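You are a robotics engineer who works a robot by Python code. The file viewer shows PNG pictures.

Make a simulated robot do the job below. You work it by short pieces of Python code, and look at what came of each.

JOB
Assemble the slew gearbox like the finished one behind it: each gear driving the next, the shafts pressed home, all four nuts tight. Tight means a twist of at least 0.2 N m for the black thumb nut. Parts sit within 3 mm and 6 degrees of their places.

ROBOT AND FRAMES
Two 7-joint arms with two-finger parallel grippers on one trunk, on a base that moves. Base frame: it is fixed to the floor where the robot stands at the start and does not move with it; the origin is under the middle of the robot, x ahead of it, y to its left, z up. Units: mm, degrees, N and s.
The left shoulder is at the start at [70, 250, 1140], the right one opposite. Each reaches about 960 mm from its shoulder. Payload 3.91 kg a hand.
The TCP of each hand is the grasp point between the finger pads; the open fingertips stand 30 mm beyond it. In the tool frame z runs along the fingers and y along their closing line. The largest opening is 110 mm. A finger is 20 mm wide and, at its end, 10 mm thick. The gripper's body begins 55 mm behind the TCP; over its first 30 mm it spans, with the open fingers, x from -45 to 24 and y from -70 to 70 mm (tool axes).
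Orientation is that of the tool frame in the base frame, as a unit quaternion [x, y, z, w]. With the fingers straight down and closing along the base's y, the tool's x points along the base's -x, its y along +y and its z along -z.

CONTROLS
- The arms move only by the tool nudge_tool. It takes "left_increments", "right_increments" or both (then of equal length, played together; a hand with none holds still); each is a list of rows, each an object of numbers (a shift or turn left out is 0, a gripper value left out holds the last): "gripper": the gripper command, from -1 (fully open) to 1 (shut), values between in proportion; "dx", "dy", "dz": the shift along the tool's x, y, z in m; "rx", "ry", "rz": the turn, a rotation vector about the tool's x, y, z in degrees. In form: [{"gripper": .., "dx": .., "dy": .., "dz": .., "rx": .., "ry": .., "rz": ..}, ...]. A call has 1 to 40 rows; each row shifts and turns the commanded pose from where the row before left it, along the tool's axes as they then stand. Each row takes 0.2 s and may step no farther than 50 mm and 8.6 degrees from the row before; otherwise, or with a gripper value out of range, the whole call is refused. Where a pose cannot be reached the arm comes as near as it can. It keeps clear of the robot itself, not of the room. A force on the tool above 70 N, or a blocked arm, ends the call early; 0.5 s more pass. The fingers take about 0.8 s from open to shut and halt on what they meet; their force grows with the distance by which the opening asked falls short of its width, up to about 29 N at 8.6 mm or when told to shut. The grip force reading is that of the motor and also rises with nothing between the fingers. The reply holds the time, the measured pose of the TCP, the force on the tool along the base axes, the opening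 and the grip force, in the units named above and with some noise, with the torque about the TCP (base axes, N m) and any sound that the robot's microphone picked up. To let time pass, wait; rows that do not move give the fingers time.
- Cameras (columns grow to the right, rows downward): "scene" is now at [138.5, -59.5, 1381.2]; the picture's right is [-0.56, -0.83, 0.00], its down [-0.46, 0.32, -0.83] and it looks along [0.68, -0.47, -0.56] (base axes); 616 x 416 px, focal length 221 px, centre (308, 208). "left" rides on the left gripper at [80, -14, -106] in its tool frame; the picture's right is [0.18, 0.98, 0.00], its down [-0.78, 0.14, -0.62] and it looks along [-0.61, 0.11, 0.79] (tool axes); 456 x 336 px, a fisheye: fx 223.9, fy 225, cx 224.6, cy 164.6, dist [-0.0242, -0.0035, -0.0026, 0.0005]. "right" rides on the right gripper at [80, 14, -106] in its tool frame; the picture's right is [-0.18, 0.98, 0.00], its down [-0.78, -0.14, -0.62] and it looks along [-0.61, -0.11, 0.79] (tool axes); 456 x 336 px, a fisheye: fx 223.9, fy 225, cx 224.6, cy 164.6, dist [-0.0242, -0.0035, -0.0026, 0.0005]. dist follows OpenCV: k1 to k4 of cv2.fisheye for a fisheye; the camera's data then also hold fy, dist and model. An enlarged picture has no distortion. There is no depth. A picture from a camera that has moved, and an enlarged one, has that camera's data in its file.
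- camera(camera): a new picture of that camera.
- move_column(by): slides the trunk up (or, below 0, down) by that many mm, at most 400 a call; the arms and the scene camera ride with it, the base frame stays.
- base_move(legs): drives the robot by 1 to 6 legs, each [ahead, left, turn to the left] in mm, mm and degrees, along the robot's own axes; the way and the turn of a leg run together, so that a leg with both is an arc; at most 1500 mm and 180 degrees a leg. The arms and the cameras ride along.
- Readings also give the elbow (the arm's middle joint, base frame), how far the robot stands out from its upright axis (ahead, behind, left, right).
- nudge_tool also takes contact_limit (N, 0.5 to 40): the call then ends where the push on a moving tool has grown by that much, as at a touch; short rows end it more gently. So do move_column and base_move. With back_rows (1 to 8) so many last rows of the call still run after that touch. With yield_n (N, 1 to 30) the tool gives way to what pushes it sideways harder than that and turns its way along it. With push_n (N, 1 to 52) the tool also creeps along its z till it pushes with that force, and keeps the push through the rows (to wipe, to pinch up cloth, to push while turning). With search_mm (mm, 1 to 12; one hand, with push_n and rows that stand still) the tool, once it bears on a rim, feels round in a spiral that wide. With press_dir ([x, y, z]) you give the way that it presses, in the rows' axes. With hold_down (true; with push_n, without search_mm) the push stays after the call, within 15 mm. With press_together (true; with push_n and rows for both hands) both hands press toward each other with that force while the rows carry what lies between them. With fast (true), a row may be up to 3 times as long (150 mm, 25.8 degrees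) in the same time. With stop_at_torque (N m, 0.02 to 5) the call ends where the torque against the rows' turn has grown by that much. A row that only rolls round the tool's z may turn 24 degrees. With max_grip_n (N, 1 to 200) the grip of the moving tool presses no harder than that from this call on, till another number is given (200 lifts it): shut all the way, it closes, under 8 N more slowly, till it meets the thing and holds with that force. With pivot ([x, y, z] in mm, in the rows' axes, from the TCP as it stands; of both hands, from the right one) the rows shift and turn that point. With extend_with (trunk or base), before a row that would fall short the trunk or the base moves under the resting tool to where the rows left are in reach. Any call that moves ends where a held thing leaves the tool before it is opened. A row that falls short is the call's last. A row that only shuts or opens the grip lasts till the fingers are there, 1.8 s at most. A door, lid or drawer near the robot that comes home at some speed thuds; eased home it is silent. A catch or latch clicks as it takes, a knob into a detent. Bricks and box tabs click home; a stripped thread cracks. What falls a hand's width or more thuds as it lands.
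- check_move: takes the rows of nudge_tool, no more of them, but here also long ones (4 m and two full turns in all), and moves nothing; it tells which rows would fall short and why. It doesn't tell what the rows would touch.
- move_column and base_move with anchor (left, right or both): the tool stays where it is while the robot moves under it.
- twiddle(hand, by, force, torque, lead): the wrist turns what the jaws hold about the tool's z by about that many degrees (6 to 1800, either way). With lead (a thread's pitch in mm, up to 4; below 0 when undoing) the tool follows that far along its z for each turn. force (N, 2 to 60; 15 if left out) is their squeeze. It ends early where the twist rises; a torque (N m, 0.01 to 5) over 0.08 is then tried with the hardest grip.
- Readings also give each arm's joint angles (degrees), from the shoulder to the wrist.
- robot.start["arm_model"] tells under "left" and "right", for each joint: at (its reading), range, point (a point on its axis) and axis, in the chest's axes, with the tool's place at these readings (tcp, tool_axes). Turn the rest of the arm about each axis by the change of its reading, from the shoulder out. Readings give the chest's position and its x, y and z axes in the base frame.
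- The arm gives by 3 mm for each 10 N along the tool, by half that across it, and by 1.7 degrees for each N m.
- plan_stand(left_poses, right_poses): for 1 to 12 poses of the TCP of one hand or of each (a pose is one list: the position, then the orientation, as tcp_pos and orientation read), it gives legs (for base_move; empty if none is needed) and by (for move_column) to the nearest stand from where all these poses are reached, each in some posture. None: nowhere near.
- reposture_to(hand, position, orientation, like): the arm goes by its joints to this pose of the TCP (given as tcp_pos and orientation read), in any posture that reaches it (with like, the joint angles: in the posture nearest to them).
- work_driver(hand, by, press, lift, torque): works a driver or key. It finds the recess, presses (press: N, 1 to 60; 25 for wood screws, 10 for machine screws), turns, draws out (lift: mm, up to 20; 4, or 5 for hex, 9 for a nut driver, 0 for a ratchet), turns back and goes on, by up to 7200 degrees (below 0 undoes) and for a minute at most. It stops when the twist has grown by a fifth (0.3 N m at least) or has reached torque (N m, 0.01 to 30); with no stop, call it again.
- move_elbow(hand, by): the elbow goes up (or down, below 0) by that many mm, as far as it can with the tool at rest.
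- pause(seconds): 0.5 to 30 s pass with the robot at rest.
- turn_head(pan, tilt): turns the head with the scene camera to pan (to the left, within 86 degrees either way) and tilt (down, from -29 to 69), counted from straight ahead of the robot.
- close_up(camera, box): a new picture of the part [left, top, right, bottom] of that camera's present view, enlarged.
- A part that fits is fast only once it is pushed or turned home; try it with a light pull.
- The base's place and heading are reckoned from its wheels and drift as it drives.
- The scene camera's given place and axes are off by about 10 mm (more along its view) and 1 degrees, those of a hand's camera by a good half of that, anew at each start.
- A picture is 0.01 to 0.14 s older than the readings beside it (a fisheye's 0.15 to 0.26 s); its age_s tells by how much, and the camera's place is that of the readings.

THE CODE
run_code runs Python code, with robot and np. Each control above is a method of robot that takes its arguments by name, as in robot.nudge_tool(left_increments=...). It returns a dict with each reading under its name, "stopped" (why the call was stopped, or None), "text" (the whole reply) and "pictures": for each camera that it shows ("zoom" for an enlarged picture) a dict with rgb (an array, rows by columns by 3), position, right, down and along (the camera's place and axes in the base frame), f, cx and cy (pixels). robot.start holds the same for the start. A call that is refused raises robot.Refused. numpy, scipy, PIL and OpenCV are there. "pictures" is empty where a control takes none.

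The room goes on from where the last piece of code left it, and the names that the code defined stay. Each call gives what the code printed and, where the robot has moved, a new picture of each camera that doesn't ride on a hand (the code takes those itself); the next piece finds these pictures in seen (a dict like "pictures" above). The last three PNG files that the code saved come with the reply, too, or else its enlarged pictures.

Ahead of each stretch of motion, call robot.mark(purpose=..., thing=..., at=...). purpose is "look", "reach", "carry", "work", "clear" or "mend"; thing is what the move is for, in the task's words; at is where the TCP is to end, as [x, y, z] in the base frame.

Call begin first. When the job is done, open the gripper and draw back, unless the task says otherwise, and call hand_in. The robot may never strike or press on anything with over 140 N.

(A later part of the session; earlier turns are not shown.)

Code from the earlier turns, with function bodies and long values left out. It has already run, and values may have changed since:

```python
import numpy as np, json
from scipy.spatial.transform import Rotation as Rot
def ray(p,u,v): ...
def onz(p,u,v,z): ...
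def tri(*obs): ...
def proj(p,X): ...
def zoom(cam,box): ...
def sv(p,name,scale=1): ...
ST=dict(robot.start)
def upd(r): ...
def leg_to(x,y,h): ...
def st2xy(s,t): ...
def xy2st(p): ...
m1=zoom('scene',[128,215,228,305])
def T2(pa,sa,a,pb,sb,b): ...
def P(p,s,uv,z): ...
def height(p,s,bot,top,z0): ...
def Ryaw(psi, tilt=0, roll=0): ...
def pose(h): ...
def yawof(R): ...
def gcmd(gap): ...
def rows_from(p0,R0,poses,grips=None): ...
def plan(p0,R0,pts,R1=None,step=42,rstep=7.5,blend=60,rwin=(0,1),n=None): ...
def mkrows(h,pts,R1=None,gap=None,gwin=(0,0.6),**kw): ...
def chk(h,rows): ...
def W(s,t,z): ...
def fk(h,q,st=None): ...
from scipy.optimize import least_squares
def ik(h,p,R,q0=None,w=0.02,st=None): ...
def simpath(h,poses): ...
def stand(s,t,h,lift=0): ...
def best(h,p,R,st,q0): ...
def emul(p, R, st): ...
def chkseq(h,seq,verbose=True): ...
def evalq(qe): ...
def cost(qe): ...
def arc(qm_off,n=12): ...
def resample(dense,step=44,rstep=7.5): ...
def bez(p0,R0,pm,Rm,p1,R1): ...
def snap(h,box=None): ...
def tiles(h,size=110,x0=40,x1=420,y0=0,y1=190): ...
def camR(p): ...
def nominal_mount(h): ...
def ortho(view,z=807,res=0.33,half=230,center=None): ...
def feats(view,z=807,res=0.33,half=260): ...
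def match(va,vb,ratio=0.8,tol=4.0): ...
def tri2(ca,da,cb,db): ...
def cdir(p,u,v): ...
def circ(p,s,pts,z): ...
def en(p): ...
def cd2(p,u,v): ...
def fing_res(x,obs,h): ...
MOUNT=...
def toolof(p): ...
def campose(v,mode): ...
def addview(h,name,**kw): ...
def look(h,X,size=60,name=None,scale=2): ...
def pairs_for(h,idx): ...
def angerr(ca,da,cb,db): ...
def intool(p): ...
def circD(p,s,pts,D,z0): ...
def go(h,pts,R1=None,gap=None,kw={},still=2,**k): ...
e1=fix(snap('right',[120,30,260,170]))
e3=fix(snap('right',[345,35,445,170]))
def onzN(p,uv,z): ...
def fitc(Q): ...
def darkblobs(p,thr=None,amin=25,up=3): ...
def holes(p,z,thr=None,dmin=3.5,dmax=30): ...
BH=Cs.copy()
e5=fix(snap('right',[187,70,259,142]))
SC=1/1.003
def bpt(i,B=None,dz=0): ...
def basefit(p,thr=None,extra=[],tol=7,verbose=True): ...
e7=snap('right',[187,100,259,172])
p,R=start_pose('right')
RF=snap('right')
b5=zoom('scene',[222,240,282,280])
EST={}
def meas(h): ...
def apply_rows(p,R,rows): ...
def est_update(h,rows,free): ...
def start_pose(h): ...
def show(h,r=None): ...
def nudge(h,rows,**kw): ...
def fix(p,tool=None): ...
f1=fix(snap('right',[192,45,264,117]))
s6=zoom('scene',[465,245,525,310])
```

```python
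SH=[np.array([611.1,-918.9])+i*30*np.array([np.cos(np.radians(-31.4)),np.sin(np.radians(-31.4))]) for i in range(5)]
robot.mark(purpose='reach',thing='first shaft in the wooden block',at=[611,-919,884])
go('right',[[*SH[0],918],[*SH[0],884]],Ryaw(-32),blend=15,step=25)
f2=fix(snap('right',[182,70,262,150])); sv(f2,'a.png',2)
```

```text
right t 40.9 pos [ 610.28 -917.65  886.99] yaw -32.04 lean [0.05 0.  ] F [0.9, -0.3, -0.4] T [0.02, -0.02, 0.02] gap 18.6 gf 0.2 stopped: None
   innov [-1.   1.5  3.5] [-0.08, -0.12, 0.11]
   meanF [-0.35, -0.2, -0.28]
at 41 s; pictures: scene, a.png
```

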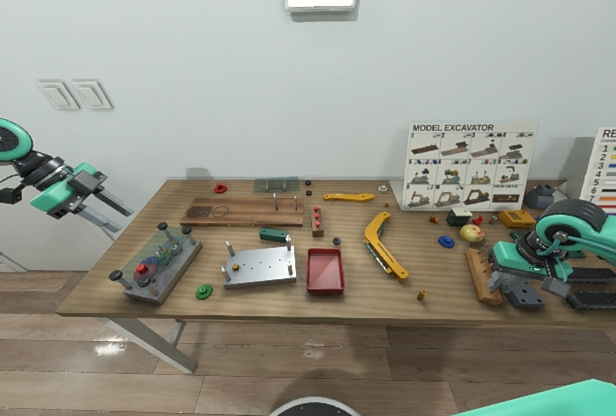

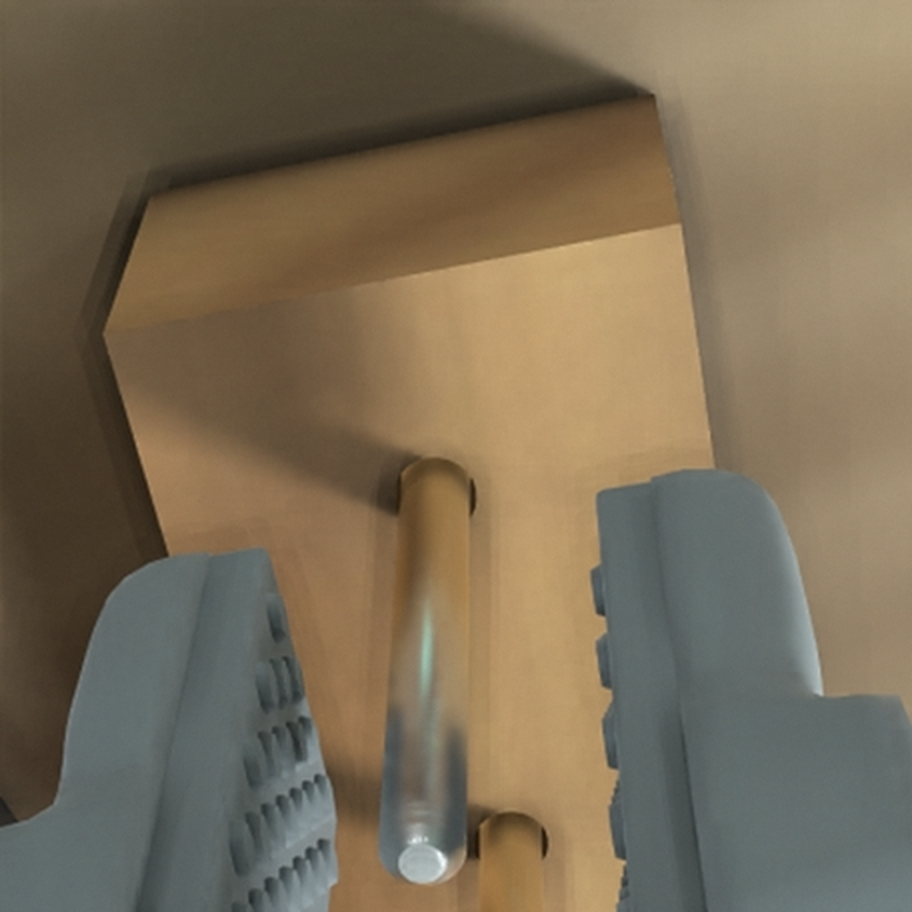

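```python
from scipy.optimize import brentq
def planez(t,s,a,b,L,z0=60): return brentq(lambda z:np.linalg.norm(P(t,s,a,z)-P(t,s,b,z))-L,z0-60,z0+120)
t=intool(f2); zb=planez(t,2,(681,224),(104,334),40.0)
with np.printoptions(precision=2): print(zb,P(t,2,(436,497),zb),P(t,2,(421,863),zb-47.5),height(t,2,(436,497),(421,863),zb),P(t,2,(513,845),zb))
```

```text
57.70052540874614 [-1.3  -2.19 57.7 ] [-1.44 -2.36 10.2 ] (array([-1.3 , -2.19, 57.7 ]), np.float64(-47.762624798004076)) [-31.56  -1.74  57.7 ]
at 41 s; pictures: none, as the robot has not moved
```

```python
nudge('right',[dict(dx=-0.0013,dy=-0.00225,dz=0.002),dict(),dict(gripper=1.0),dict(),dict()])
f3=fix(snap('right',[182,70,262,150])); sv(f3,'a.png',2)
```

```text
right t 42.4 pos [ 610.13 -920.26  885.03] yaw -32.04 lean [0.08 0.06] F [0.3, 0.2, 0.5] T [0.03, -0.02, -0.01] gap 3.5 gf 29.2 stopped: None
   innov [-0.1 -0.   0.1] [-0.18, 0.02, 0.01]
   meanF [-0.01, 0.04, -0.1]
at 42 s; pictures: scene, a.png
```

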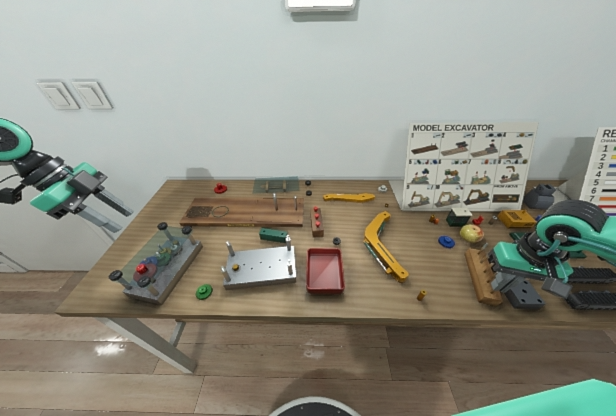

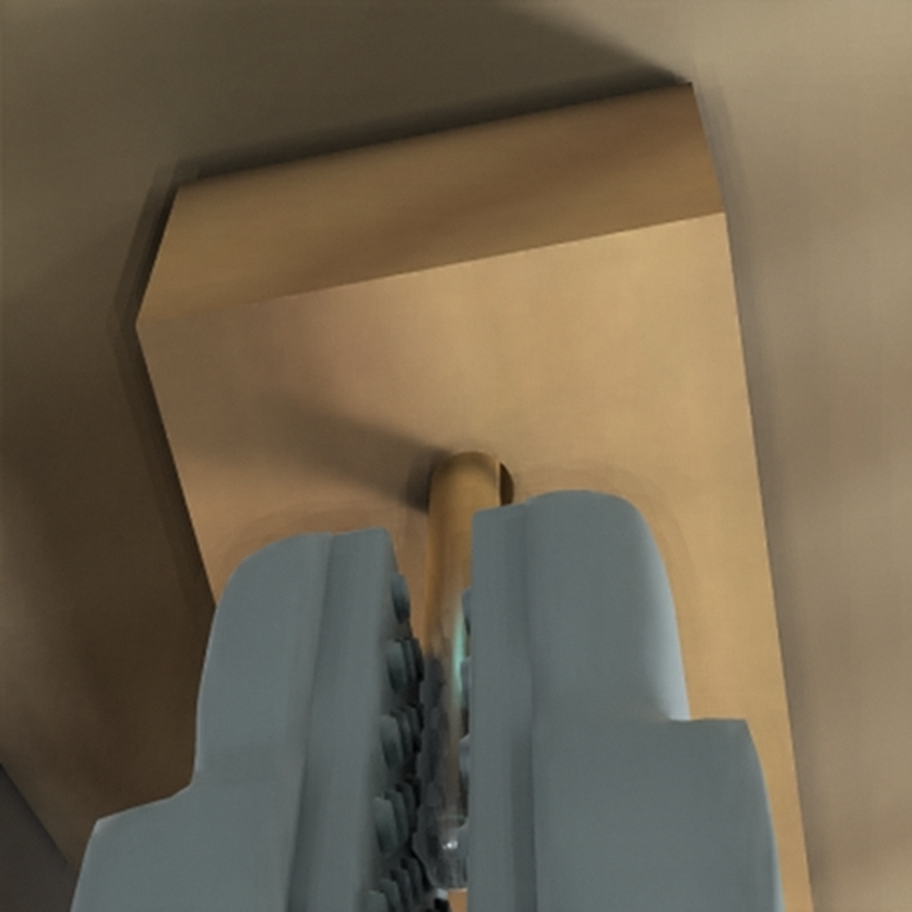

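```python
t=intool(f3); zb=planez(t,2,(725,211),(136,326),40.0); print(zb,np.round(P(t,2,(469,490),zb),2))
h1=bpt(1); robot.mark(purpose='carry',thing='first shaft into its hole in the base',at=[float(h1[0]),float(h1[1]),890])
p,R=start_pose('right')
def chain(h,segs,gaps=None):
    # segs: list of (pts,R1,plan kwargs); one call, eased at the joins
    p0,R0=start_pose(h); ps=[]; p,R=p0,R0
    for pts,R1,k in segs:
        q=plan(p,R,pts,R1,**k); ps+=q; p,R=q[-1]
    return rows_from(p0,R0,ps)
rows=mkrows('right',[p+[0,0,100],[h1[0],h1[1],988],[h1[0],h1[1],935]],Ryaw(-10),blend=35,rwin=(0.15,0.85))
print(len(rows),[round(1000*r['dz']) for r in rows[:6]],[round(1000*np.hypot(r['dx'],r['dy']),1) for r in rows[:6]])
chk('right',rows)
nudge('right',rows+[{},{}])
f4=fix(snap('right',[110,40,270,200])); sv(f4,'a.png',2)
f5=fix(snap('right',[190,60,262,132])); sv(f5,'b.png',2)
s7=zoom('scene',[215,225,275,285]); sv(s7,'c.png',1.5)
```

```text
55.0793864423255 [-0.   0.5 55.1]
21 [-13, -27, -40, -20, 0, 0] [np.float64(0.0), np.float64(0.0), np.float64(2.3), np.float64(31.9), np.float64(40.3), np.float64(40.3)]
every row is in reach
right t 47.8 pos [ 864.2  -333.01  932.6 ] yaw -9.93 lean [ 0.04 -0.  ] F [0.8, -0.5, -0.4] T [-0.02, -0.04, 0.0] gap 3.5 gf 29.3 stopped: None
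   innov [-2.3  2.4 -2.8] [-0.01, -0.11, -0.19]
   meanF [0.07, -0.03, -0.17]
at 48 s; pictures: scene, a.png, b.png, c.png
```

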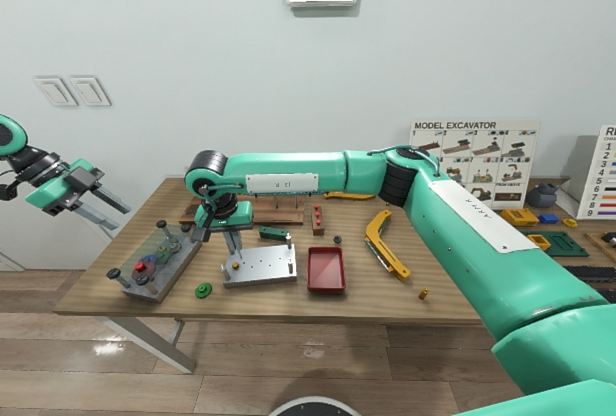

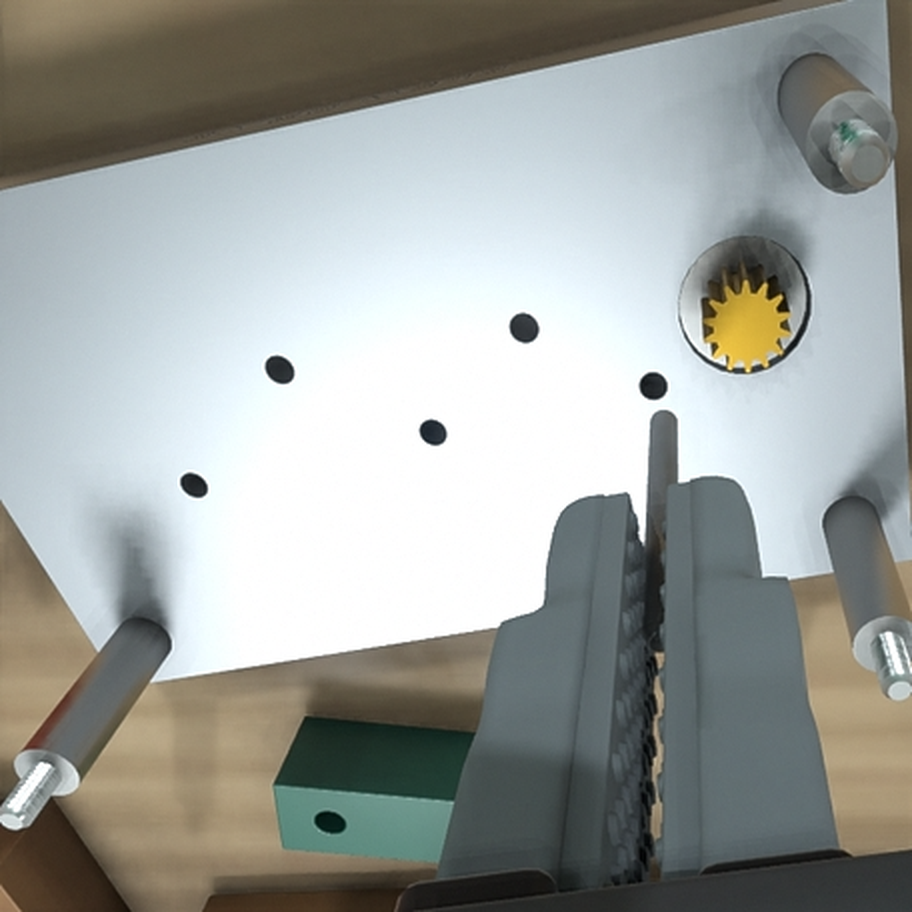

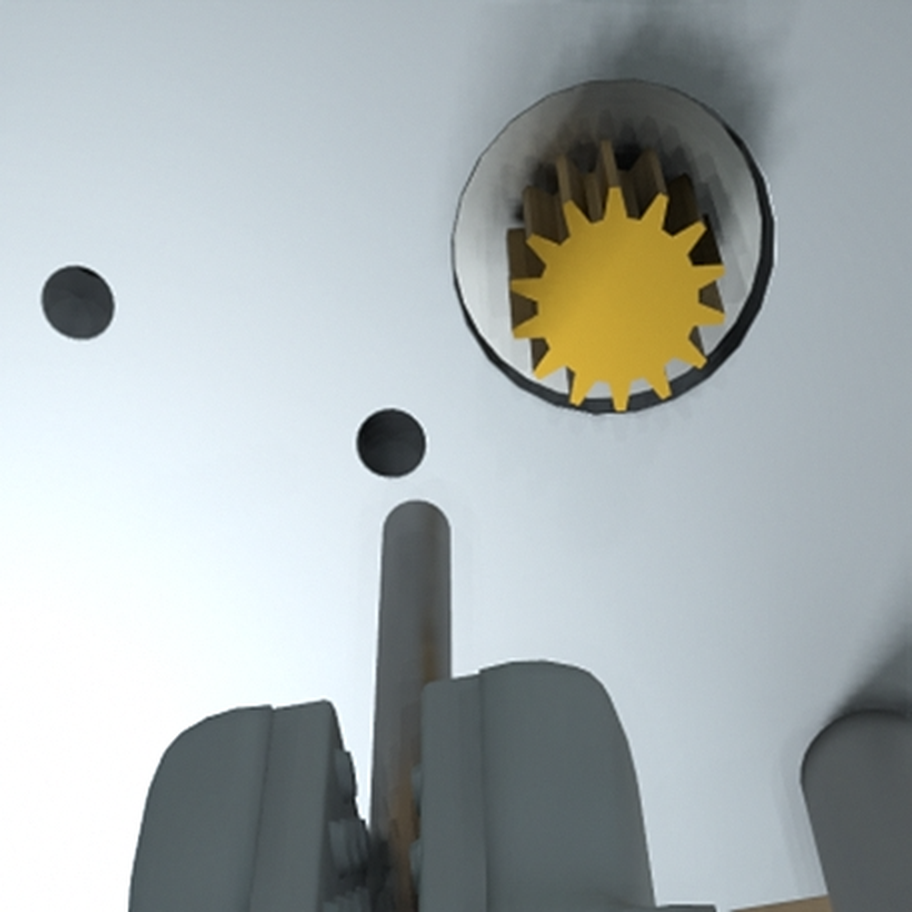

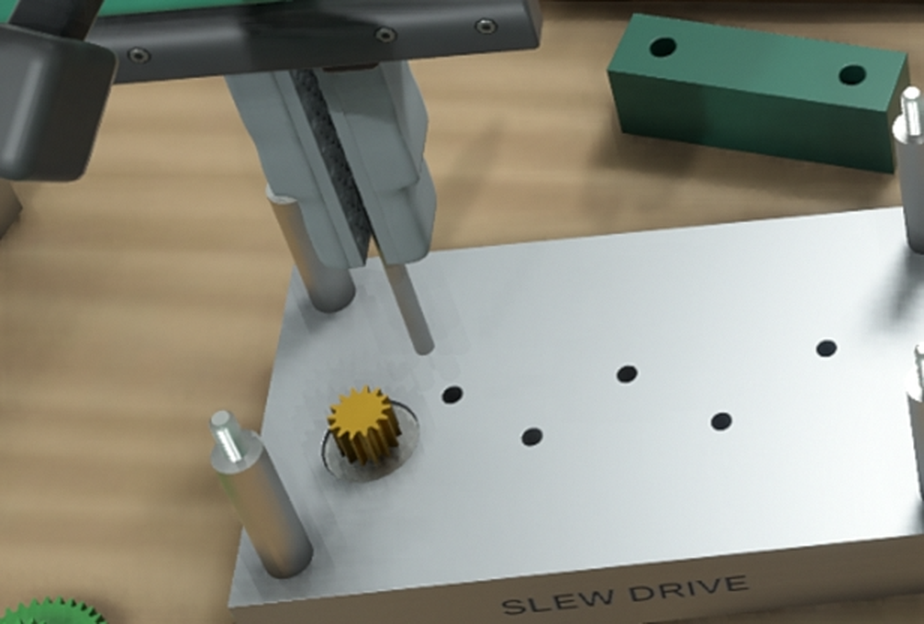

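```python
B=basefit(f4); p,R=start_pose('right'); tg=R.inv().apply(bpt(1,B)-p); print('hole in tool',np.round(tg,2))
t=intool(f5)
with np.printoptions(precision=2):
    print('hole direct',[ (c,D) for c,D,e,_ in holes(t,tg[2])])
    for z in (72,76,80): print(z,circ(t,2,[(383,533),(392,510),(416,500),(440,509),(450,532)],z))
    tips=[(615,187),(663,196),(703,224),(724,270),(724,319),(704,364),(667,397),(620,410),(574,402),(537,374),(514,333),(511,285),(530,238),(568,203)]
    print('pinion',circD(t,2,tips,16,90), 'ring',circ(t,2,[(452,250),(775,240),(620,79),(610,414),(500,125),(730,128),(500,368),(727,365)],tg[2]))
```

```text
base fit 5 pts [ 858.07 -314.38] ang -0.05 z 829.18 res 0.02
hole in tool [ -2.4  -2.6 103.4]
hole direct [(array([-2.42, -2.59]), np.float64(5.634487976385619)), (array([ 12.97, -24.86]), np.float64(5.625419945099149))]
72 (array([2.05, 0.53]), np.float64(4.746234987108237))
76 (array([0.49, 0.22]), np.float64(4.857001722272144))
80 (array([-1.07, -0.09]), np.float64(4.96776845743606))
pinion [ 9.73 17.01 89.9 ] ring (array([ 9.26, 17.32]), np.float64(25.281800155873107))
at 48 s; pictures: none, as the robot has not moved
```

```python
TIP=np.array([0.1,0.15,78.])
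d=tg-TIP
nudge('right',[dict(dx=d[0]*0.6/1000,dy=d[1]*0.6/1000,dz=0.009),dict(dx=d[0]*0.4/1000,dy=d[1]*0.4/1000,dz=0.008),dict(dz=0.004),{},{}])
f4=fix(snap('right',[110,40,270,200]))
f5=fix(snap('right',[190,60,262,132])); sv(f5,'b.png',2)
B=basefit(f4); p,R=start_pose('right'); tg=R.inv().apply(bpt(1,B)-p); print('hole in tool',np.round(tg,2))
```

```text
right t 48.9 pos [ 864.98 -336.96  913.33] yaw -9.88 lean [0.07 0.01] F [0.1, 0.3, 0.0] T [0.01, 0.0, -0.02] gap 3.5 gf 29.0 stopped: None
   innov [-1.4 -0.9  2. ] [-0.04, -0.09, -0.16]
   meanF [0.3, 0.58, -0.05]
base fit 4 pts [ 856.75 -312.66] ang 0.01 z 828.62 res 0.02
hole in tool [ 0.7  2.6 84.7]
at 49 s; pictures: scene, b.png
```

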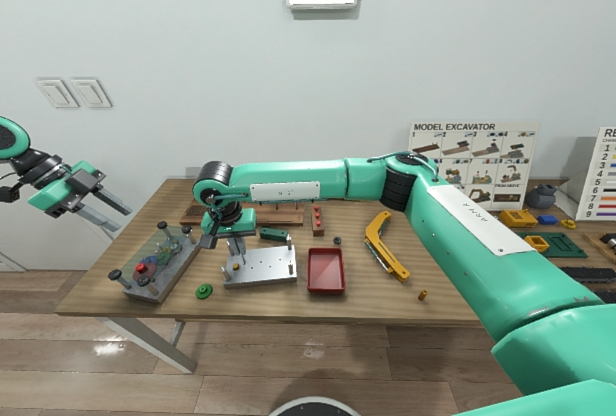

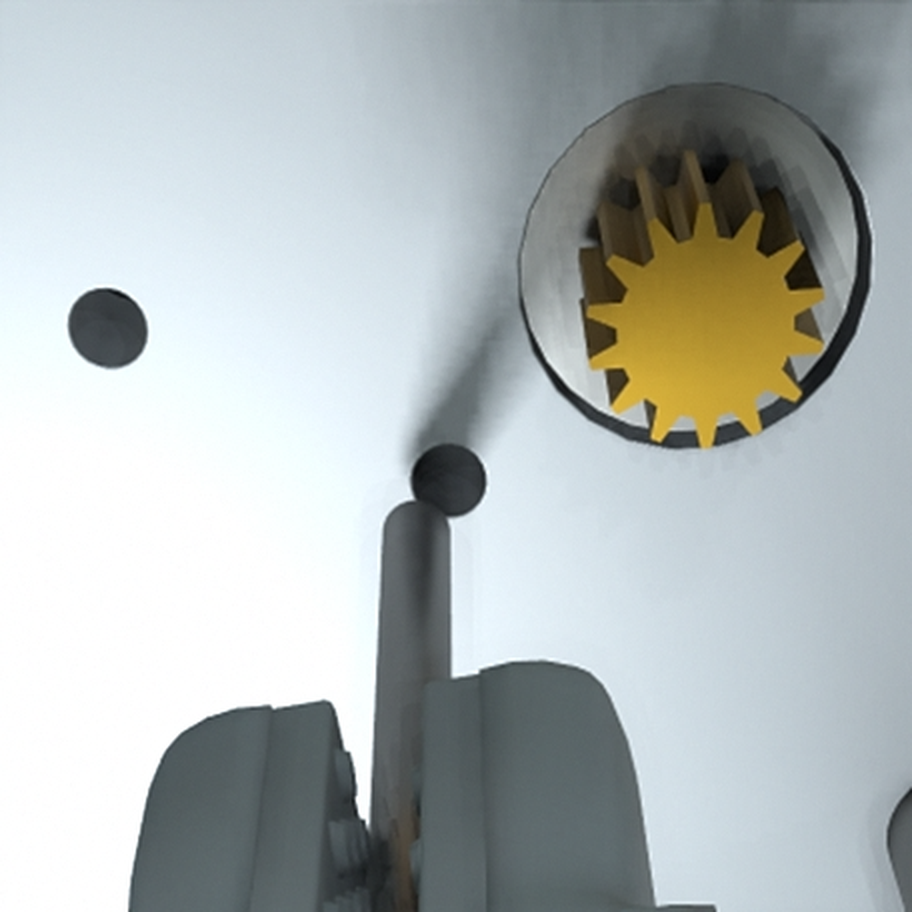

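```python
def pause(h,s=0.5):
    r=upd(robot.pause(seconds=s)); est_update(h,[],True); return r
def holetool(i,box=[110,40,270,200],**k):
    f=fix(snap('right',box)); B=basefit(f,verbose=False,**k); p,R=start_pose('right'); return R.inv().apply(bpt(i,B)-p),B
print(ST['trunk travel left (down, up)'],ST['chest position'],ST['right_tcp_pos'])
for i in range(2):
    pause('right',0.5); print(np.round(holetool(1)[0],2),ST['trunk travel left (down, up)'],ST['chest position'],ST['right_tcp_pos'])
```

```text
[-571.0, 369.0] [335.8, -384.4, 1132.6] [864.7, -337.2, 914.2]
[ 0.4  2.2 84. ] [-571.0, 369.0] [335.8, -384.3, 1132.6] [864.7, -337.2, 914.3]
[ 0.3  2.2 84.1] [-571.0, 369.0] [335.9, -384.3, 1132.6] [864.7, -337.1, 914.3]
at 50 s; pictures: scene, 286_zoom.png, 289_zoom.png
```

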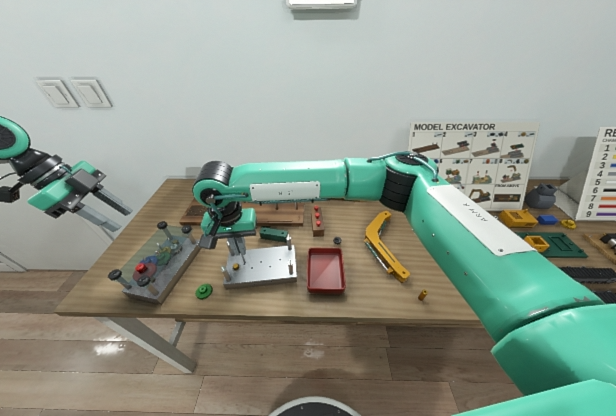

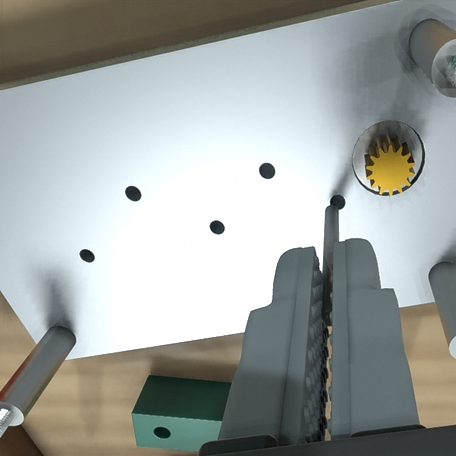

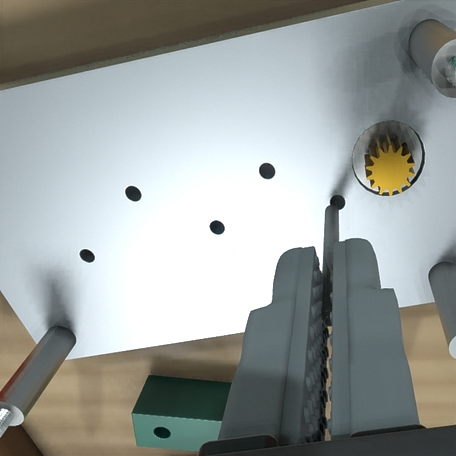

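```python
rows=[dict(dx=0.0002,dy=0.00205,dz=0.002),dict(dz=0.001),dict(dz=0.002),dict(dz=0.002),dict(dz=0.002)]+[dict(dz=0.003)]*7
r=nudge('right',rows,contact_limit=6)
pause('right',0.5); print(ST['right_force'],np.round(holetool(1)[0],2))
f5=fix(snap('right',[190,70,262,142])); sv(f5,'b.png',2)
```

```text
right t 52.7 pos [ 865.24 -334.94  892.81] yaw -9.78 lean [0.2 0. ] F [1.0, 0.3, -0.2] T [0.02, 0.01, 0.0] gap 3.5 gf 29.0 stopped: stopped in row 11 (right hand): the force on the tool changed by as much as was asked; the commanded pose now lies on the row's line, as far along as the tool got
   >> ['heard: snap', "stopped in row 11 (right hand): the force on the tool changed by as much as was asked; the commanded pose now lies on the row's line, as far along as the tool got"]
[1.8, -2.9, 0.0] [-0.5 -0.1 64. ]
at 53 s; pictures: scene, b.png
```

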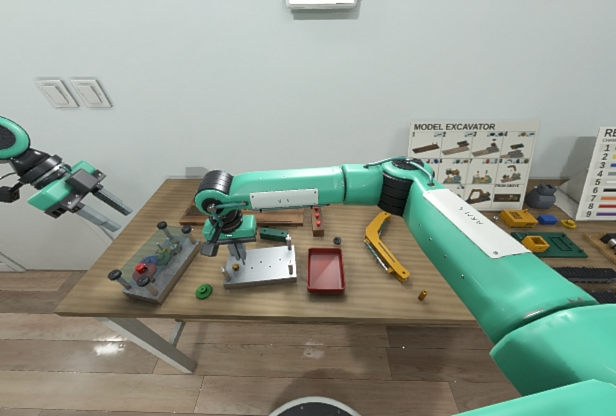

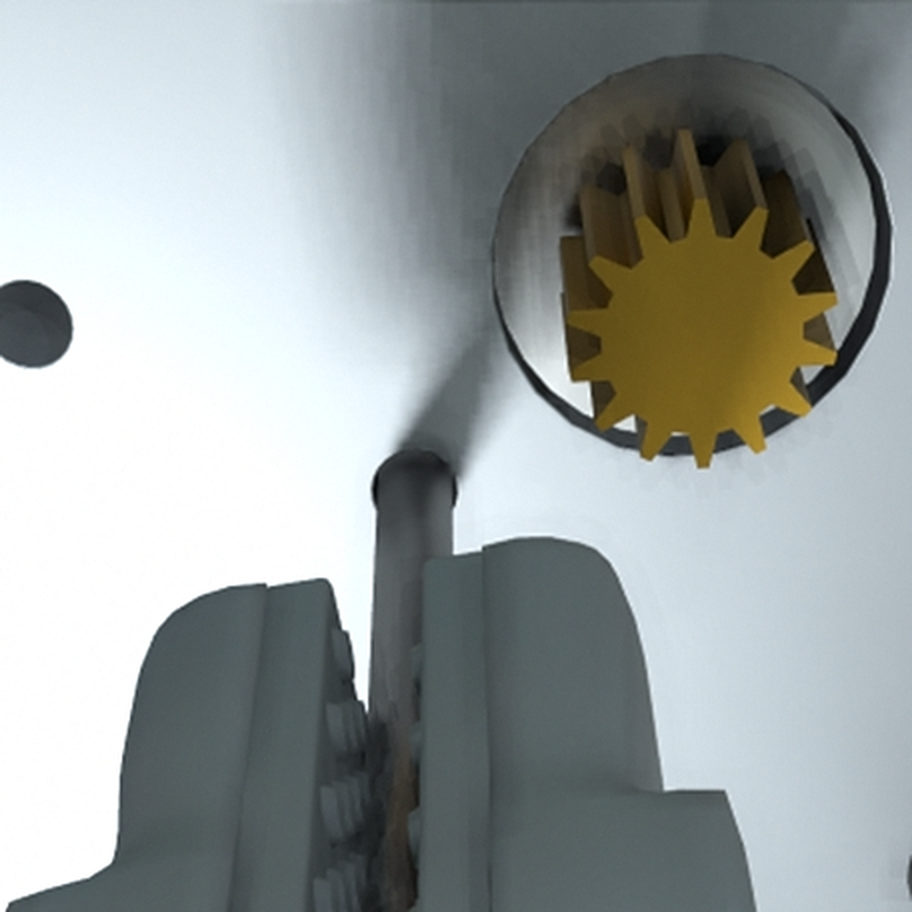

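```python
robot.mark(purpose='work',thing='press first shaft home',at=[865,-335,891])
r=nudge('right',[{}]*7,push_n=20)
print(np.round(holetool(1)[0],2))
f5=fix(snap('right',[190,100,262,172])); sv(f5,'b.png',2)
```

```text
right t 54.9 pos [ 864.41 -335.16  889.88] yaw -9.91 lean [ 0.4  -0.03] F [0.0, -4.2, 18.9] T [-0.15, -0.02, 0.0] gap 3.5 gf 29.1 stopped: None
   meanF [0.91, -3.57, 15.37]
[-0.8 -0.4 61.5]
at 55 s; pictures: scene, b.png
```

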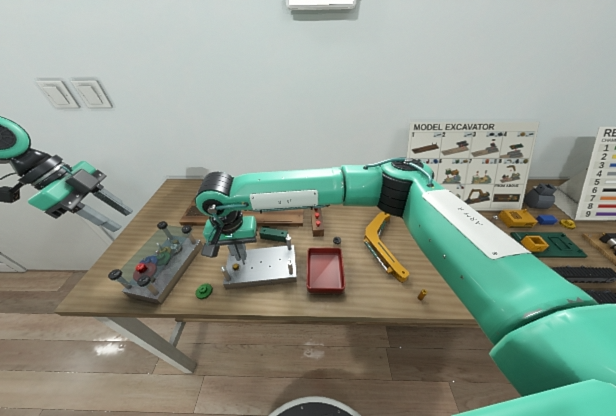

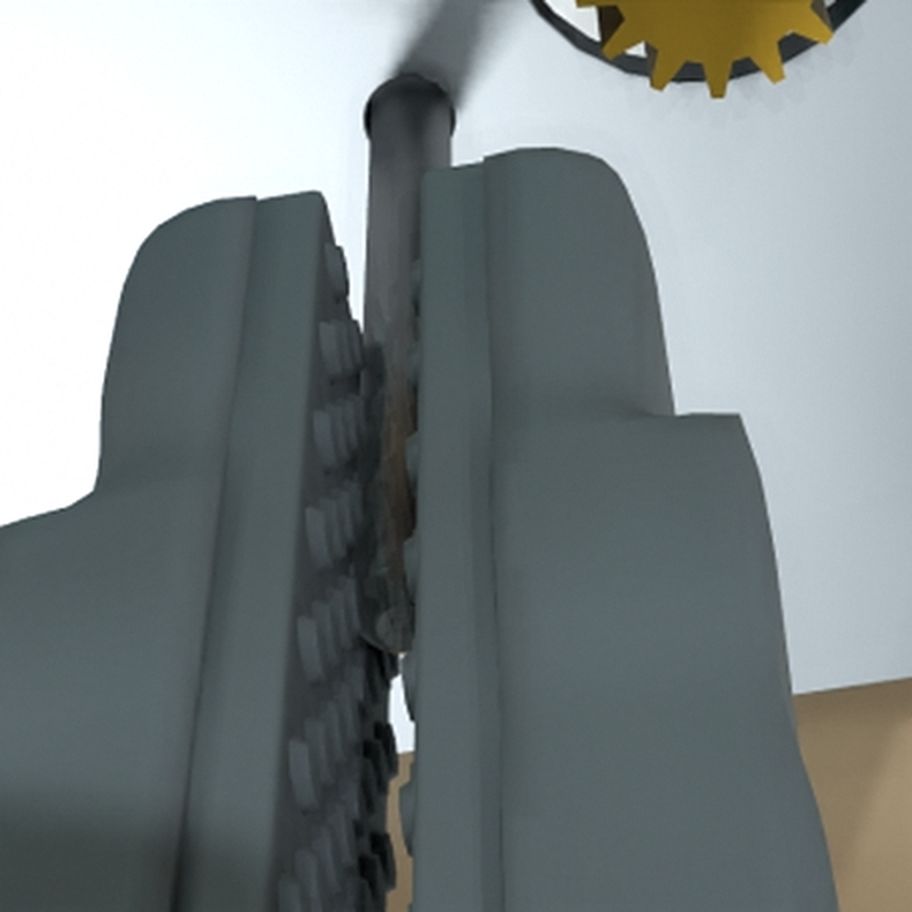

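```python
t=intool(f5); print([np.round(P(t,2,(393,631),z),1) for z in (5,6,7,8)], [np.round(P(intool(f3),2,(443,862),z),1) for z in (7,8)])
robot.mark(purpose='clear',thing='first shaft',at=[865,-335,940])
nudge('right',[dict(dz=-0.004),dict(gripper=gcmd(15)),{},{}])
f6=fix(snap('right',[185,90,267,172])); sv(f6,'b.png',2)
tg,B=holetool(1); print(np.round(tg,2))
```

```text
[array([-0.9, -0.7,  5. ]), array([-1.6, -0.9,  6. ]), array([-2.3, -1. ,  7. ]), array([-2.9, -1.1,  8. ])] [array([ 0.5, -0.7,  7. ]), array([-0.2, -0.8,  8. ])]
right t 56.0 pos [ 864.   -333.4   886.08] yaw -9.86 lean [ 0.28 -0.11] F [-0.6, 0.1, 0.3] T [0.01, -0.02, 0.03] gap 14.2 gf 0.0 stopped: None
   innov [-0.5  2.1 -9.2] [0.29, 0.31, -0.13]
   meanF [-0.32, 0.22, -0.39]
[-1.9 -1.4 56.6]
at 56 s; pictures: scene, b.png
```

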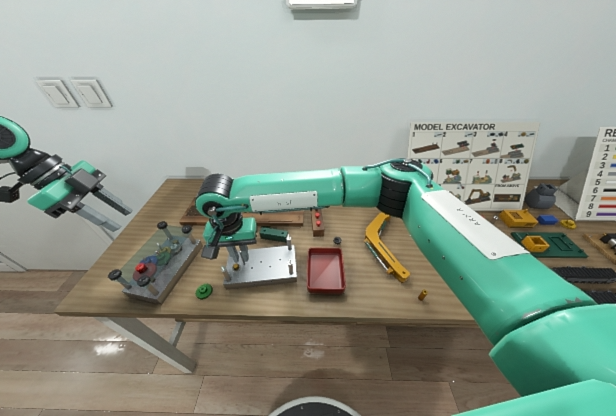

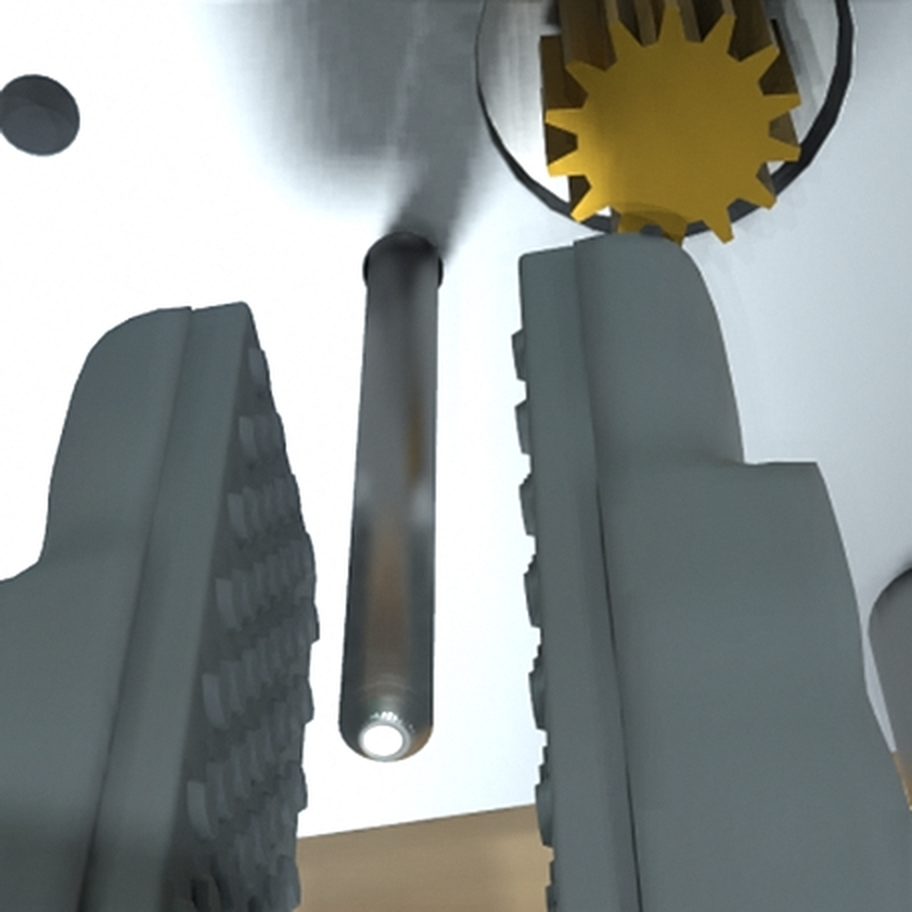

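```python
with np.printoptions(precision=2):
    print('our shaft',height(f6,2,(403,268),(383,738),B['z']))
    # posts of our base from view e1 (base plane 828.4)
    print('post BR shoulder',height(e1,2,(136,760),(47,884),828.4))
    print('post FL shoulder',height(e1,2,(771,241),(782,298),828.4),'stud',height(e1,2,(771,241),(789,321),828.4))
    # model: fit the base layout + heights to the two hand pictures
    BCx=(bpt(5)-bpt(1))[:2]
def modelfit(p,s,tops,nuts,z0,x0):
    def f(x):
        B=dict(o=x[:2],a=x[2],z=z0); out=[]
        for i,uv in tops.items(): out+=list(proj(p,bpt(i,B,x[3]))[0]-((np.array(uv)+.5)/s-.5))
        for m,uv in nuts: out+=list(proj(p,bpt(m,B,0))[0]-((np.array(uv)+.5)/s-.5))
        return out
    s_=least_squares(f,x0); return s_.x,np.abs(s_.fun).max()
# base corners in the base model (from view e1, whose holes gave BH)
cFL=(P(e1,2,(833,146),828)[:2]-BH[0])*SC; cBL=(P(e1,2,(885,680),828)[:2]-BH[0])*SC; cBR=(P(e1,2,(137,803),828)[:2]-BH[0])*SC; cFR=cFL+cBR-cBL
print(cFL,cBL,cBR,cFR)
x,e=modelfit(e3,2,{1:(412,861),2:(475,827),3:(484,774),4:(576,719)},[(cBR,(451,477)),(cBL,(237,867))],828.4,[985,-145,np.radians(-108),54]); print(x,np.degrees(x[2]),e)
x,e=modelfit(m1,1.7,{1:(577,179),2:(505,227),3:(520,283),4:(432,346)},[(cBR,(595,633)),(cBL,(803,177)),(cFR,(283,626))],834,[985,-145,np.radians(-108),54]); print(x,np.degrees(x[2]),e)
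MB=dict(o=x[:2],a=x[2],z=834)
for k,i,uv in [('motor',0,(618,205)),('white',1,(612,243)),('yellow',2,(537,276)),('green',3,(543,317)),('blue',4,(444,362)),('red',5,(431,403))]:
    o,d=ray(m1,(uv[0]+.5)/1.7-.5,(uv[1]+.5)/1.7-.5); Bp=bpt(i,MB); tt=((Bp-o)[:2]@d[:2])/(d[:2]@d[:2]); print(k,'%.1f'%((o+tt*d)[2]-834))
```

```text
our shaft (array([ 865.85, -335.09,  829.52]), np.float64(56.16664367496708))
post BR shoulder (array([ 882.44, -467.86,  828.4 ]), np.float64(47.96929335951165))
post FL shoulder (array([ 830.39, -291.17,  828.4 ]), np.float64(44.7207159056278)) stud (array([ 830.39, -291.17,  828.4 ]), np.float64(59.28191469130036))
[-38.7  36.2] [64.8 18.8] [  33.8 -162.4] [ -69.7 -145. ]
[ 991.5 -143.3   -1.9   56.5] -110.6580348041836 5.295129752606329
[ 978.7 -142.6   -1.9   58.4] -108.22487400883752 5.393814165034485
motor 17.5
white 22.9
yellow 30.6
green 39.8
blue 48.9
red 69.3
at 56 s; pictures: none, as the robot has not moved
```

```python
mA=fix(snap('right',[385,70,456,190])); sv(mA,'a.png',2)
mB=snap('left',[165,5,300,75]); sv(mB,'b.png',2.2)
mC=zoom('scene',[125,235,185,290]); sv(mC,'c.png',1.7)
```

```text
at 56 s; pictures: a.png, b.png, c.png
```

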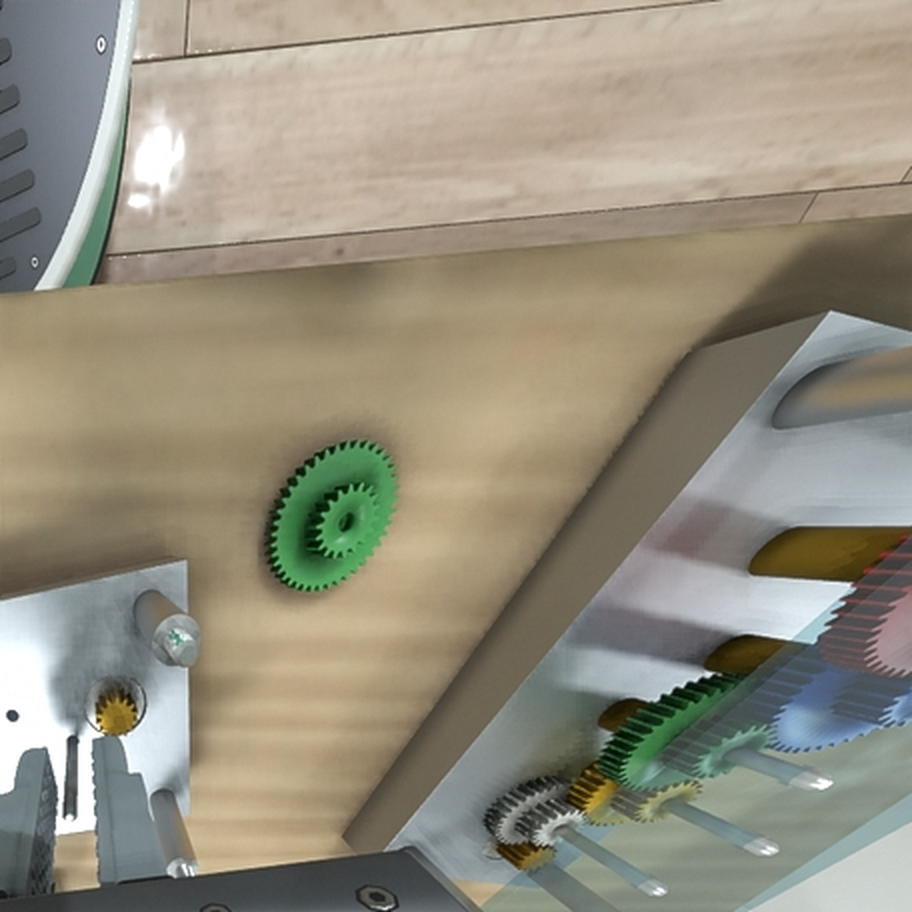

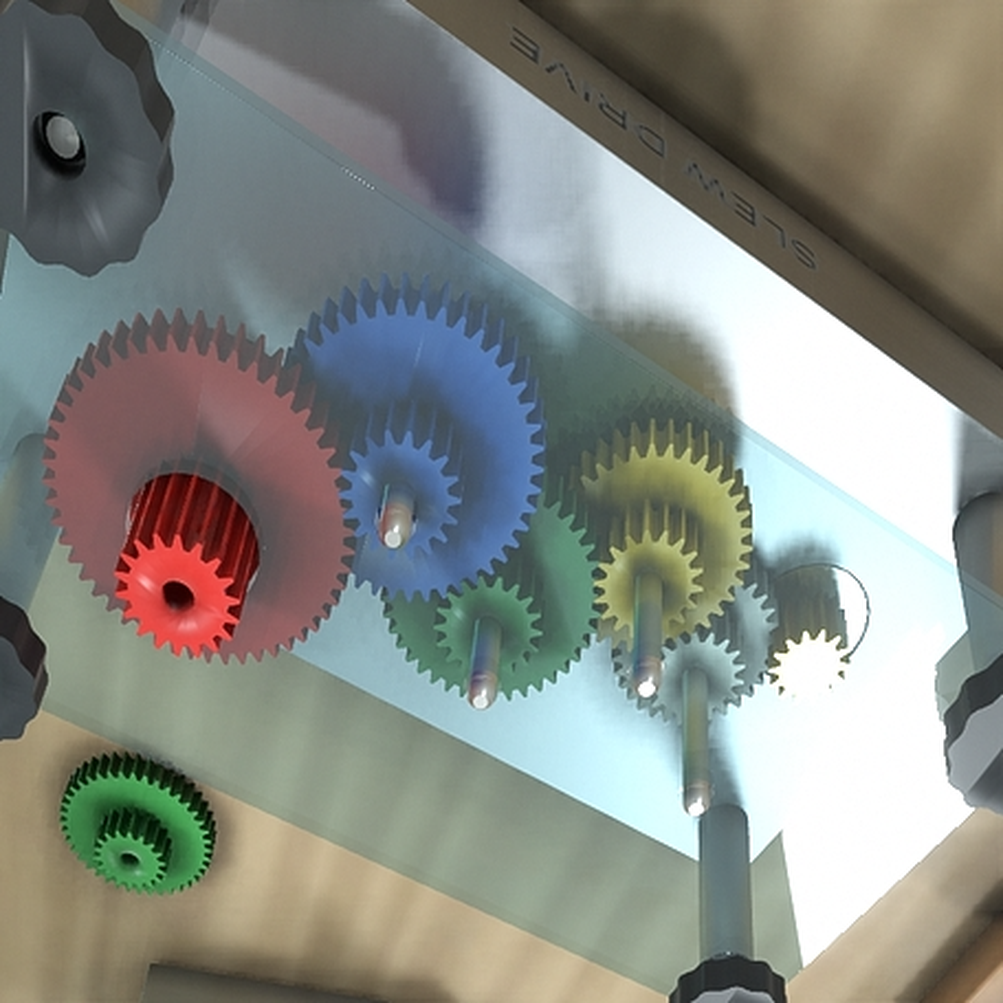

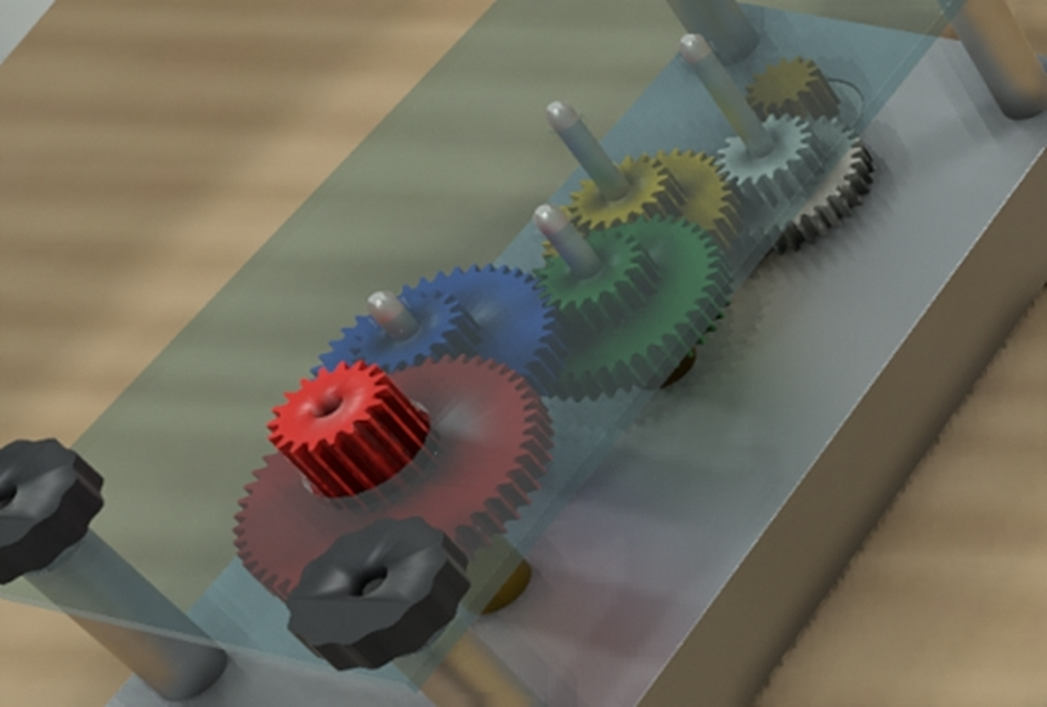

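```python
obsM=[(mA,2,[('s',1,(660,890)),('s',2,(772,850)),('s',3,(825,782)),('p',1,(556,826)),('p',2,(670,803)),('p',3,(735,752)),('c',cBL,(388,848)),('b',5,(782,551)),('b',4,(732,653)),('b',3,(620,714))],[]),
(mB,2.2,[('s',1,(696,804)),('s',2,(646,688)),('s',3,(481,701)),('s',4,(393,537)),('p',1,(695,678)),('p',2,(648,585)),('p',3,(489,627)),('p',4,(400,495)),('p',5,(179,594)),('p',0,(809,665))],[(775,572),(815,564),(850,576),(868,600),(866,630),(852,655)]),
(mC,1.7,[('s',1,(692,42)),('s',2,(559,109)),('s',3,(546,213)),('s',4,(379,300)),('p',1,(762,147)),('p',2,(616,192)),('p',3,(588,266)),('p',4,(403,325)),('p',5,(329,406)),('p',0,(785,82))],[(835,78),(855,88),(862,105)])]
def pert(p,x):
    q=dict(p); Rc=Rot.from_rotvec(np.radians(x[3:6])).as_matrix()@camR(p); q['position']=np.array(p['position'])+x[:3]; q['right'],q['down'],q['along']=Rc.T; return q
def fM(x):
    B=dict(o=x[:2],a=x[2],z=828.5); hs=x[3]; hp=x[4:10]; out=[]
    for j,(p,s,ob,ring) in enumerate(obsM):
        y=x[10+6*j:16+6*j]; q=pert(p,y)
        for k,i,uv in ob:
            X=bpt(i,B,{'s':hs,'b':0,'c':0}.get(k,None) if k!='p' else hp[i]); out+=list((proj(q,X)[0]*s+(s-1)/2-uv)/2)
        for uv in ring: out.append((np.linalg.norm(P(q,s,uv,828.5)[:2]-B['o'])-12.5)/0.3)
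        out+=list(y[:3]/[2,8,15][j])+list(y[3:]/[0.3,0.7,1.2][j])
    return np.array(out)
s=least_squares(fM,np.r_[990,-143,np.radians(-109),56,15,17,25,33,42,63,np.zeros(18)],loss='soft_l1')
with np.printoptions(precision=2): print(s.x[:3],'shaft',s.x[3],'pinion tops',s.x[4:10],'rms',s.fun.std()); print(s.x[10:].reshape(3,6))
```

```text
[ 993.67 -141.3    -1.9 ] shaft 55.29922902697988 pinion tops [13.21 17.28 26.5  35.36 44.91 65.48] rms 1.6144442917022188
[[-0.23 -0.29 -1.44 -0.2   0.07  0.04]
 [ 2.58  4.39  1.84 -0.23  0.04 -0.23]
 [ 4.59  2.64  9.96 -0.06  0.63  0.23]]
at 56 s; pictures: none, as the robot has not moved
```

```python
SH=[np.array([610.4,-919.8])+i*30*np.array([np.cos(np.radians(-31.4)),np.sin(np.radians(-31.4))]) for i in range(5)]
def to_shaft(i):
    robot.mark(purpose='reach',thing='shaft %d in the wooden block'%(i+1),at=[float(SH[i][0]),float(SH[i][1]),884])
    p,R=start_pose('right')
    go('right',[[p[0],p[1],952],[*SH[i],950],[*SH[i],916]],Ryaw(-32),gap=18,gwin=(0.3,0.6),rwin=(0.12,0.85),blend=30,still=4)
    f=fix(snap('right',[175,25,285,135])); sv(f,'a.png',2); return f
f1=to_shaft(1)
```

```text
right t 61.5 pos [ 639.73 -937.27  914.63] yaw -31.93 lean [-0.07  0.05] F [-0.1, 0.1, 0.2] T [0.04, 0.0, 0.04] gap 18.4 gf 0.0 stopped: None
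   innov [ 4.4 -2.2 -1.6] [0.0, 0.25, -0.2]
   meanF [0.09, -0.21, -0.07]
at 62 s; pictures: scene, a.png
```

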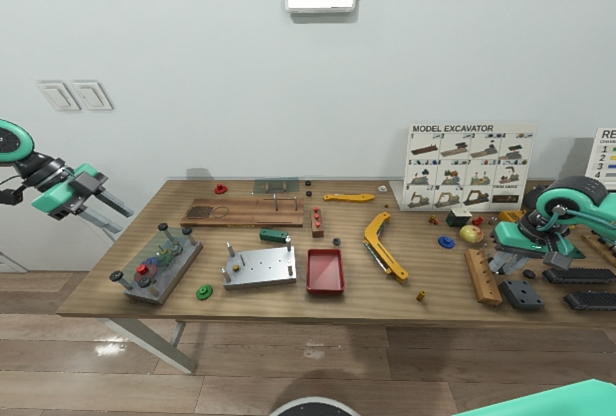

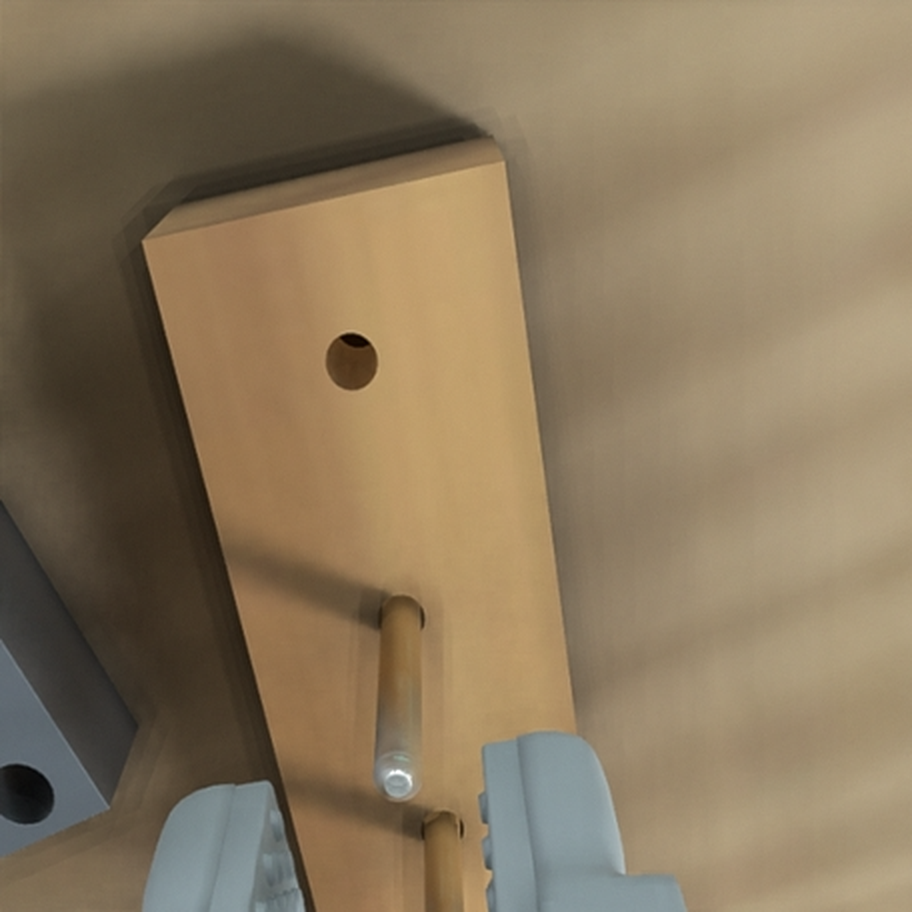

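```python
def desc_rows(d,n_lat=2,step=9):
    n=max(n_lat+1,int(np.ceil(abs(d[2])/step))+1); w=np.minimum(np.minimum(np.arange(1,n+1),np.arange(n,0,-1))/2.,1); w=w/w.sum()
    return [dict(dx=float(d[0]/n_lat/1000) if i<n_lat else 0.,dy=float(d[1]/n_lat/1000) if i<n_lat else 0.,dz=float(d[2]*w[i]/1000)) for i in range(n)]
t=intool(f1); zb=planez(t,2,(505,162),(142,241),40.0); X=P(t,2,(402,618),zb)
print(np.round(X,2),'spacing',np.linalg.norm(X-P(t,2,(352,361),zb)),'top',np.round(P(t,2,(397,781),zb-47.5),2))
nudge('right',desc_rows(X-[0,0,55])+[{}]*3)
f2=fix(snap('right',[175,45,285,155])); sv(f2,'a.png',2)
```

```text
[ 2.9  1.1 86. ] spacing 30.148531152548568 top [ 3.6  0.9 38.5]
right t 63.2 pos [ 637.27 -934.32  882.92] yaw -31.90 lean [-0.14  0.04] F [0.2, 0.2, 0.0] T [-0.02, 0.03, 0.01] gap 18.4 gf 0.2 stopped: None
   innov [-1.1  0.8 -1.5] [0.11, 0.16, -0.09]
   meanF [0.15, -0.05, 0.15]
at 63 s; pictures: scene, a.png
```

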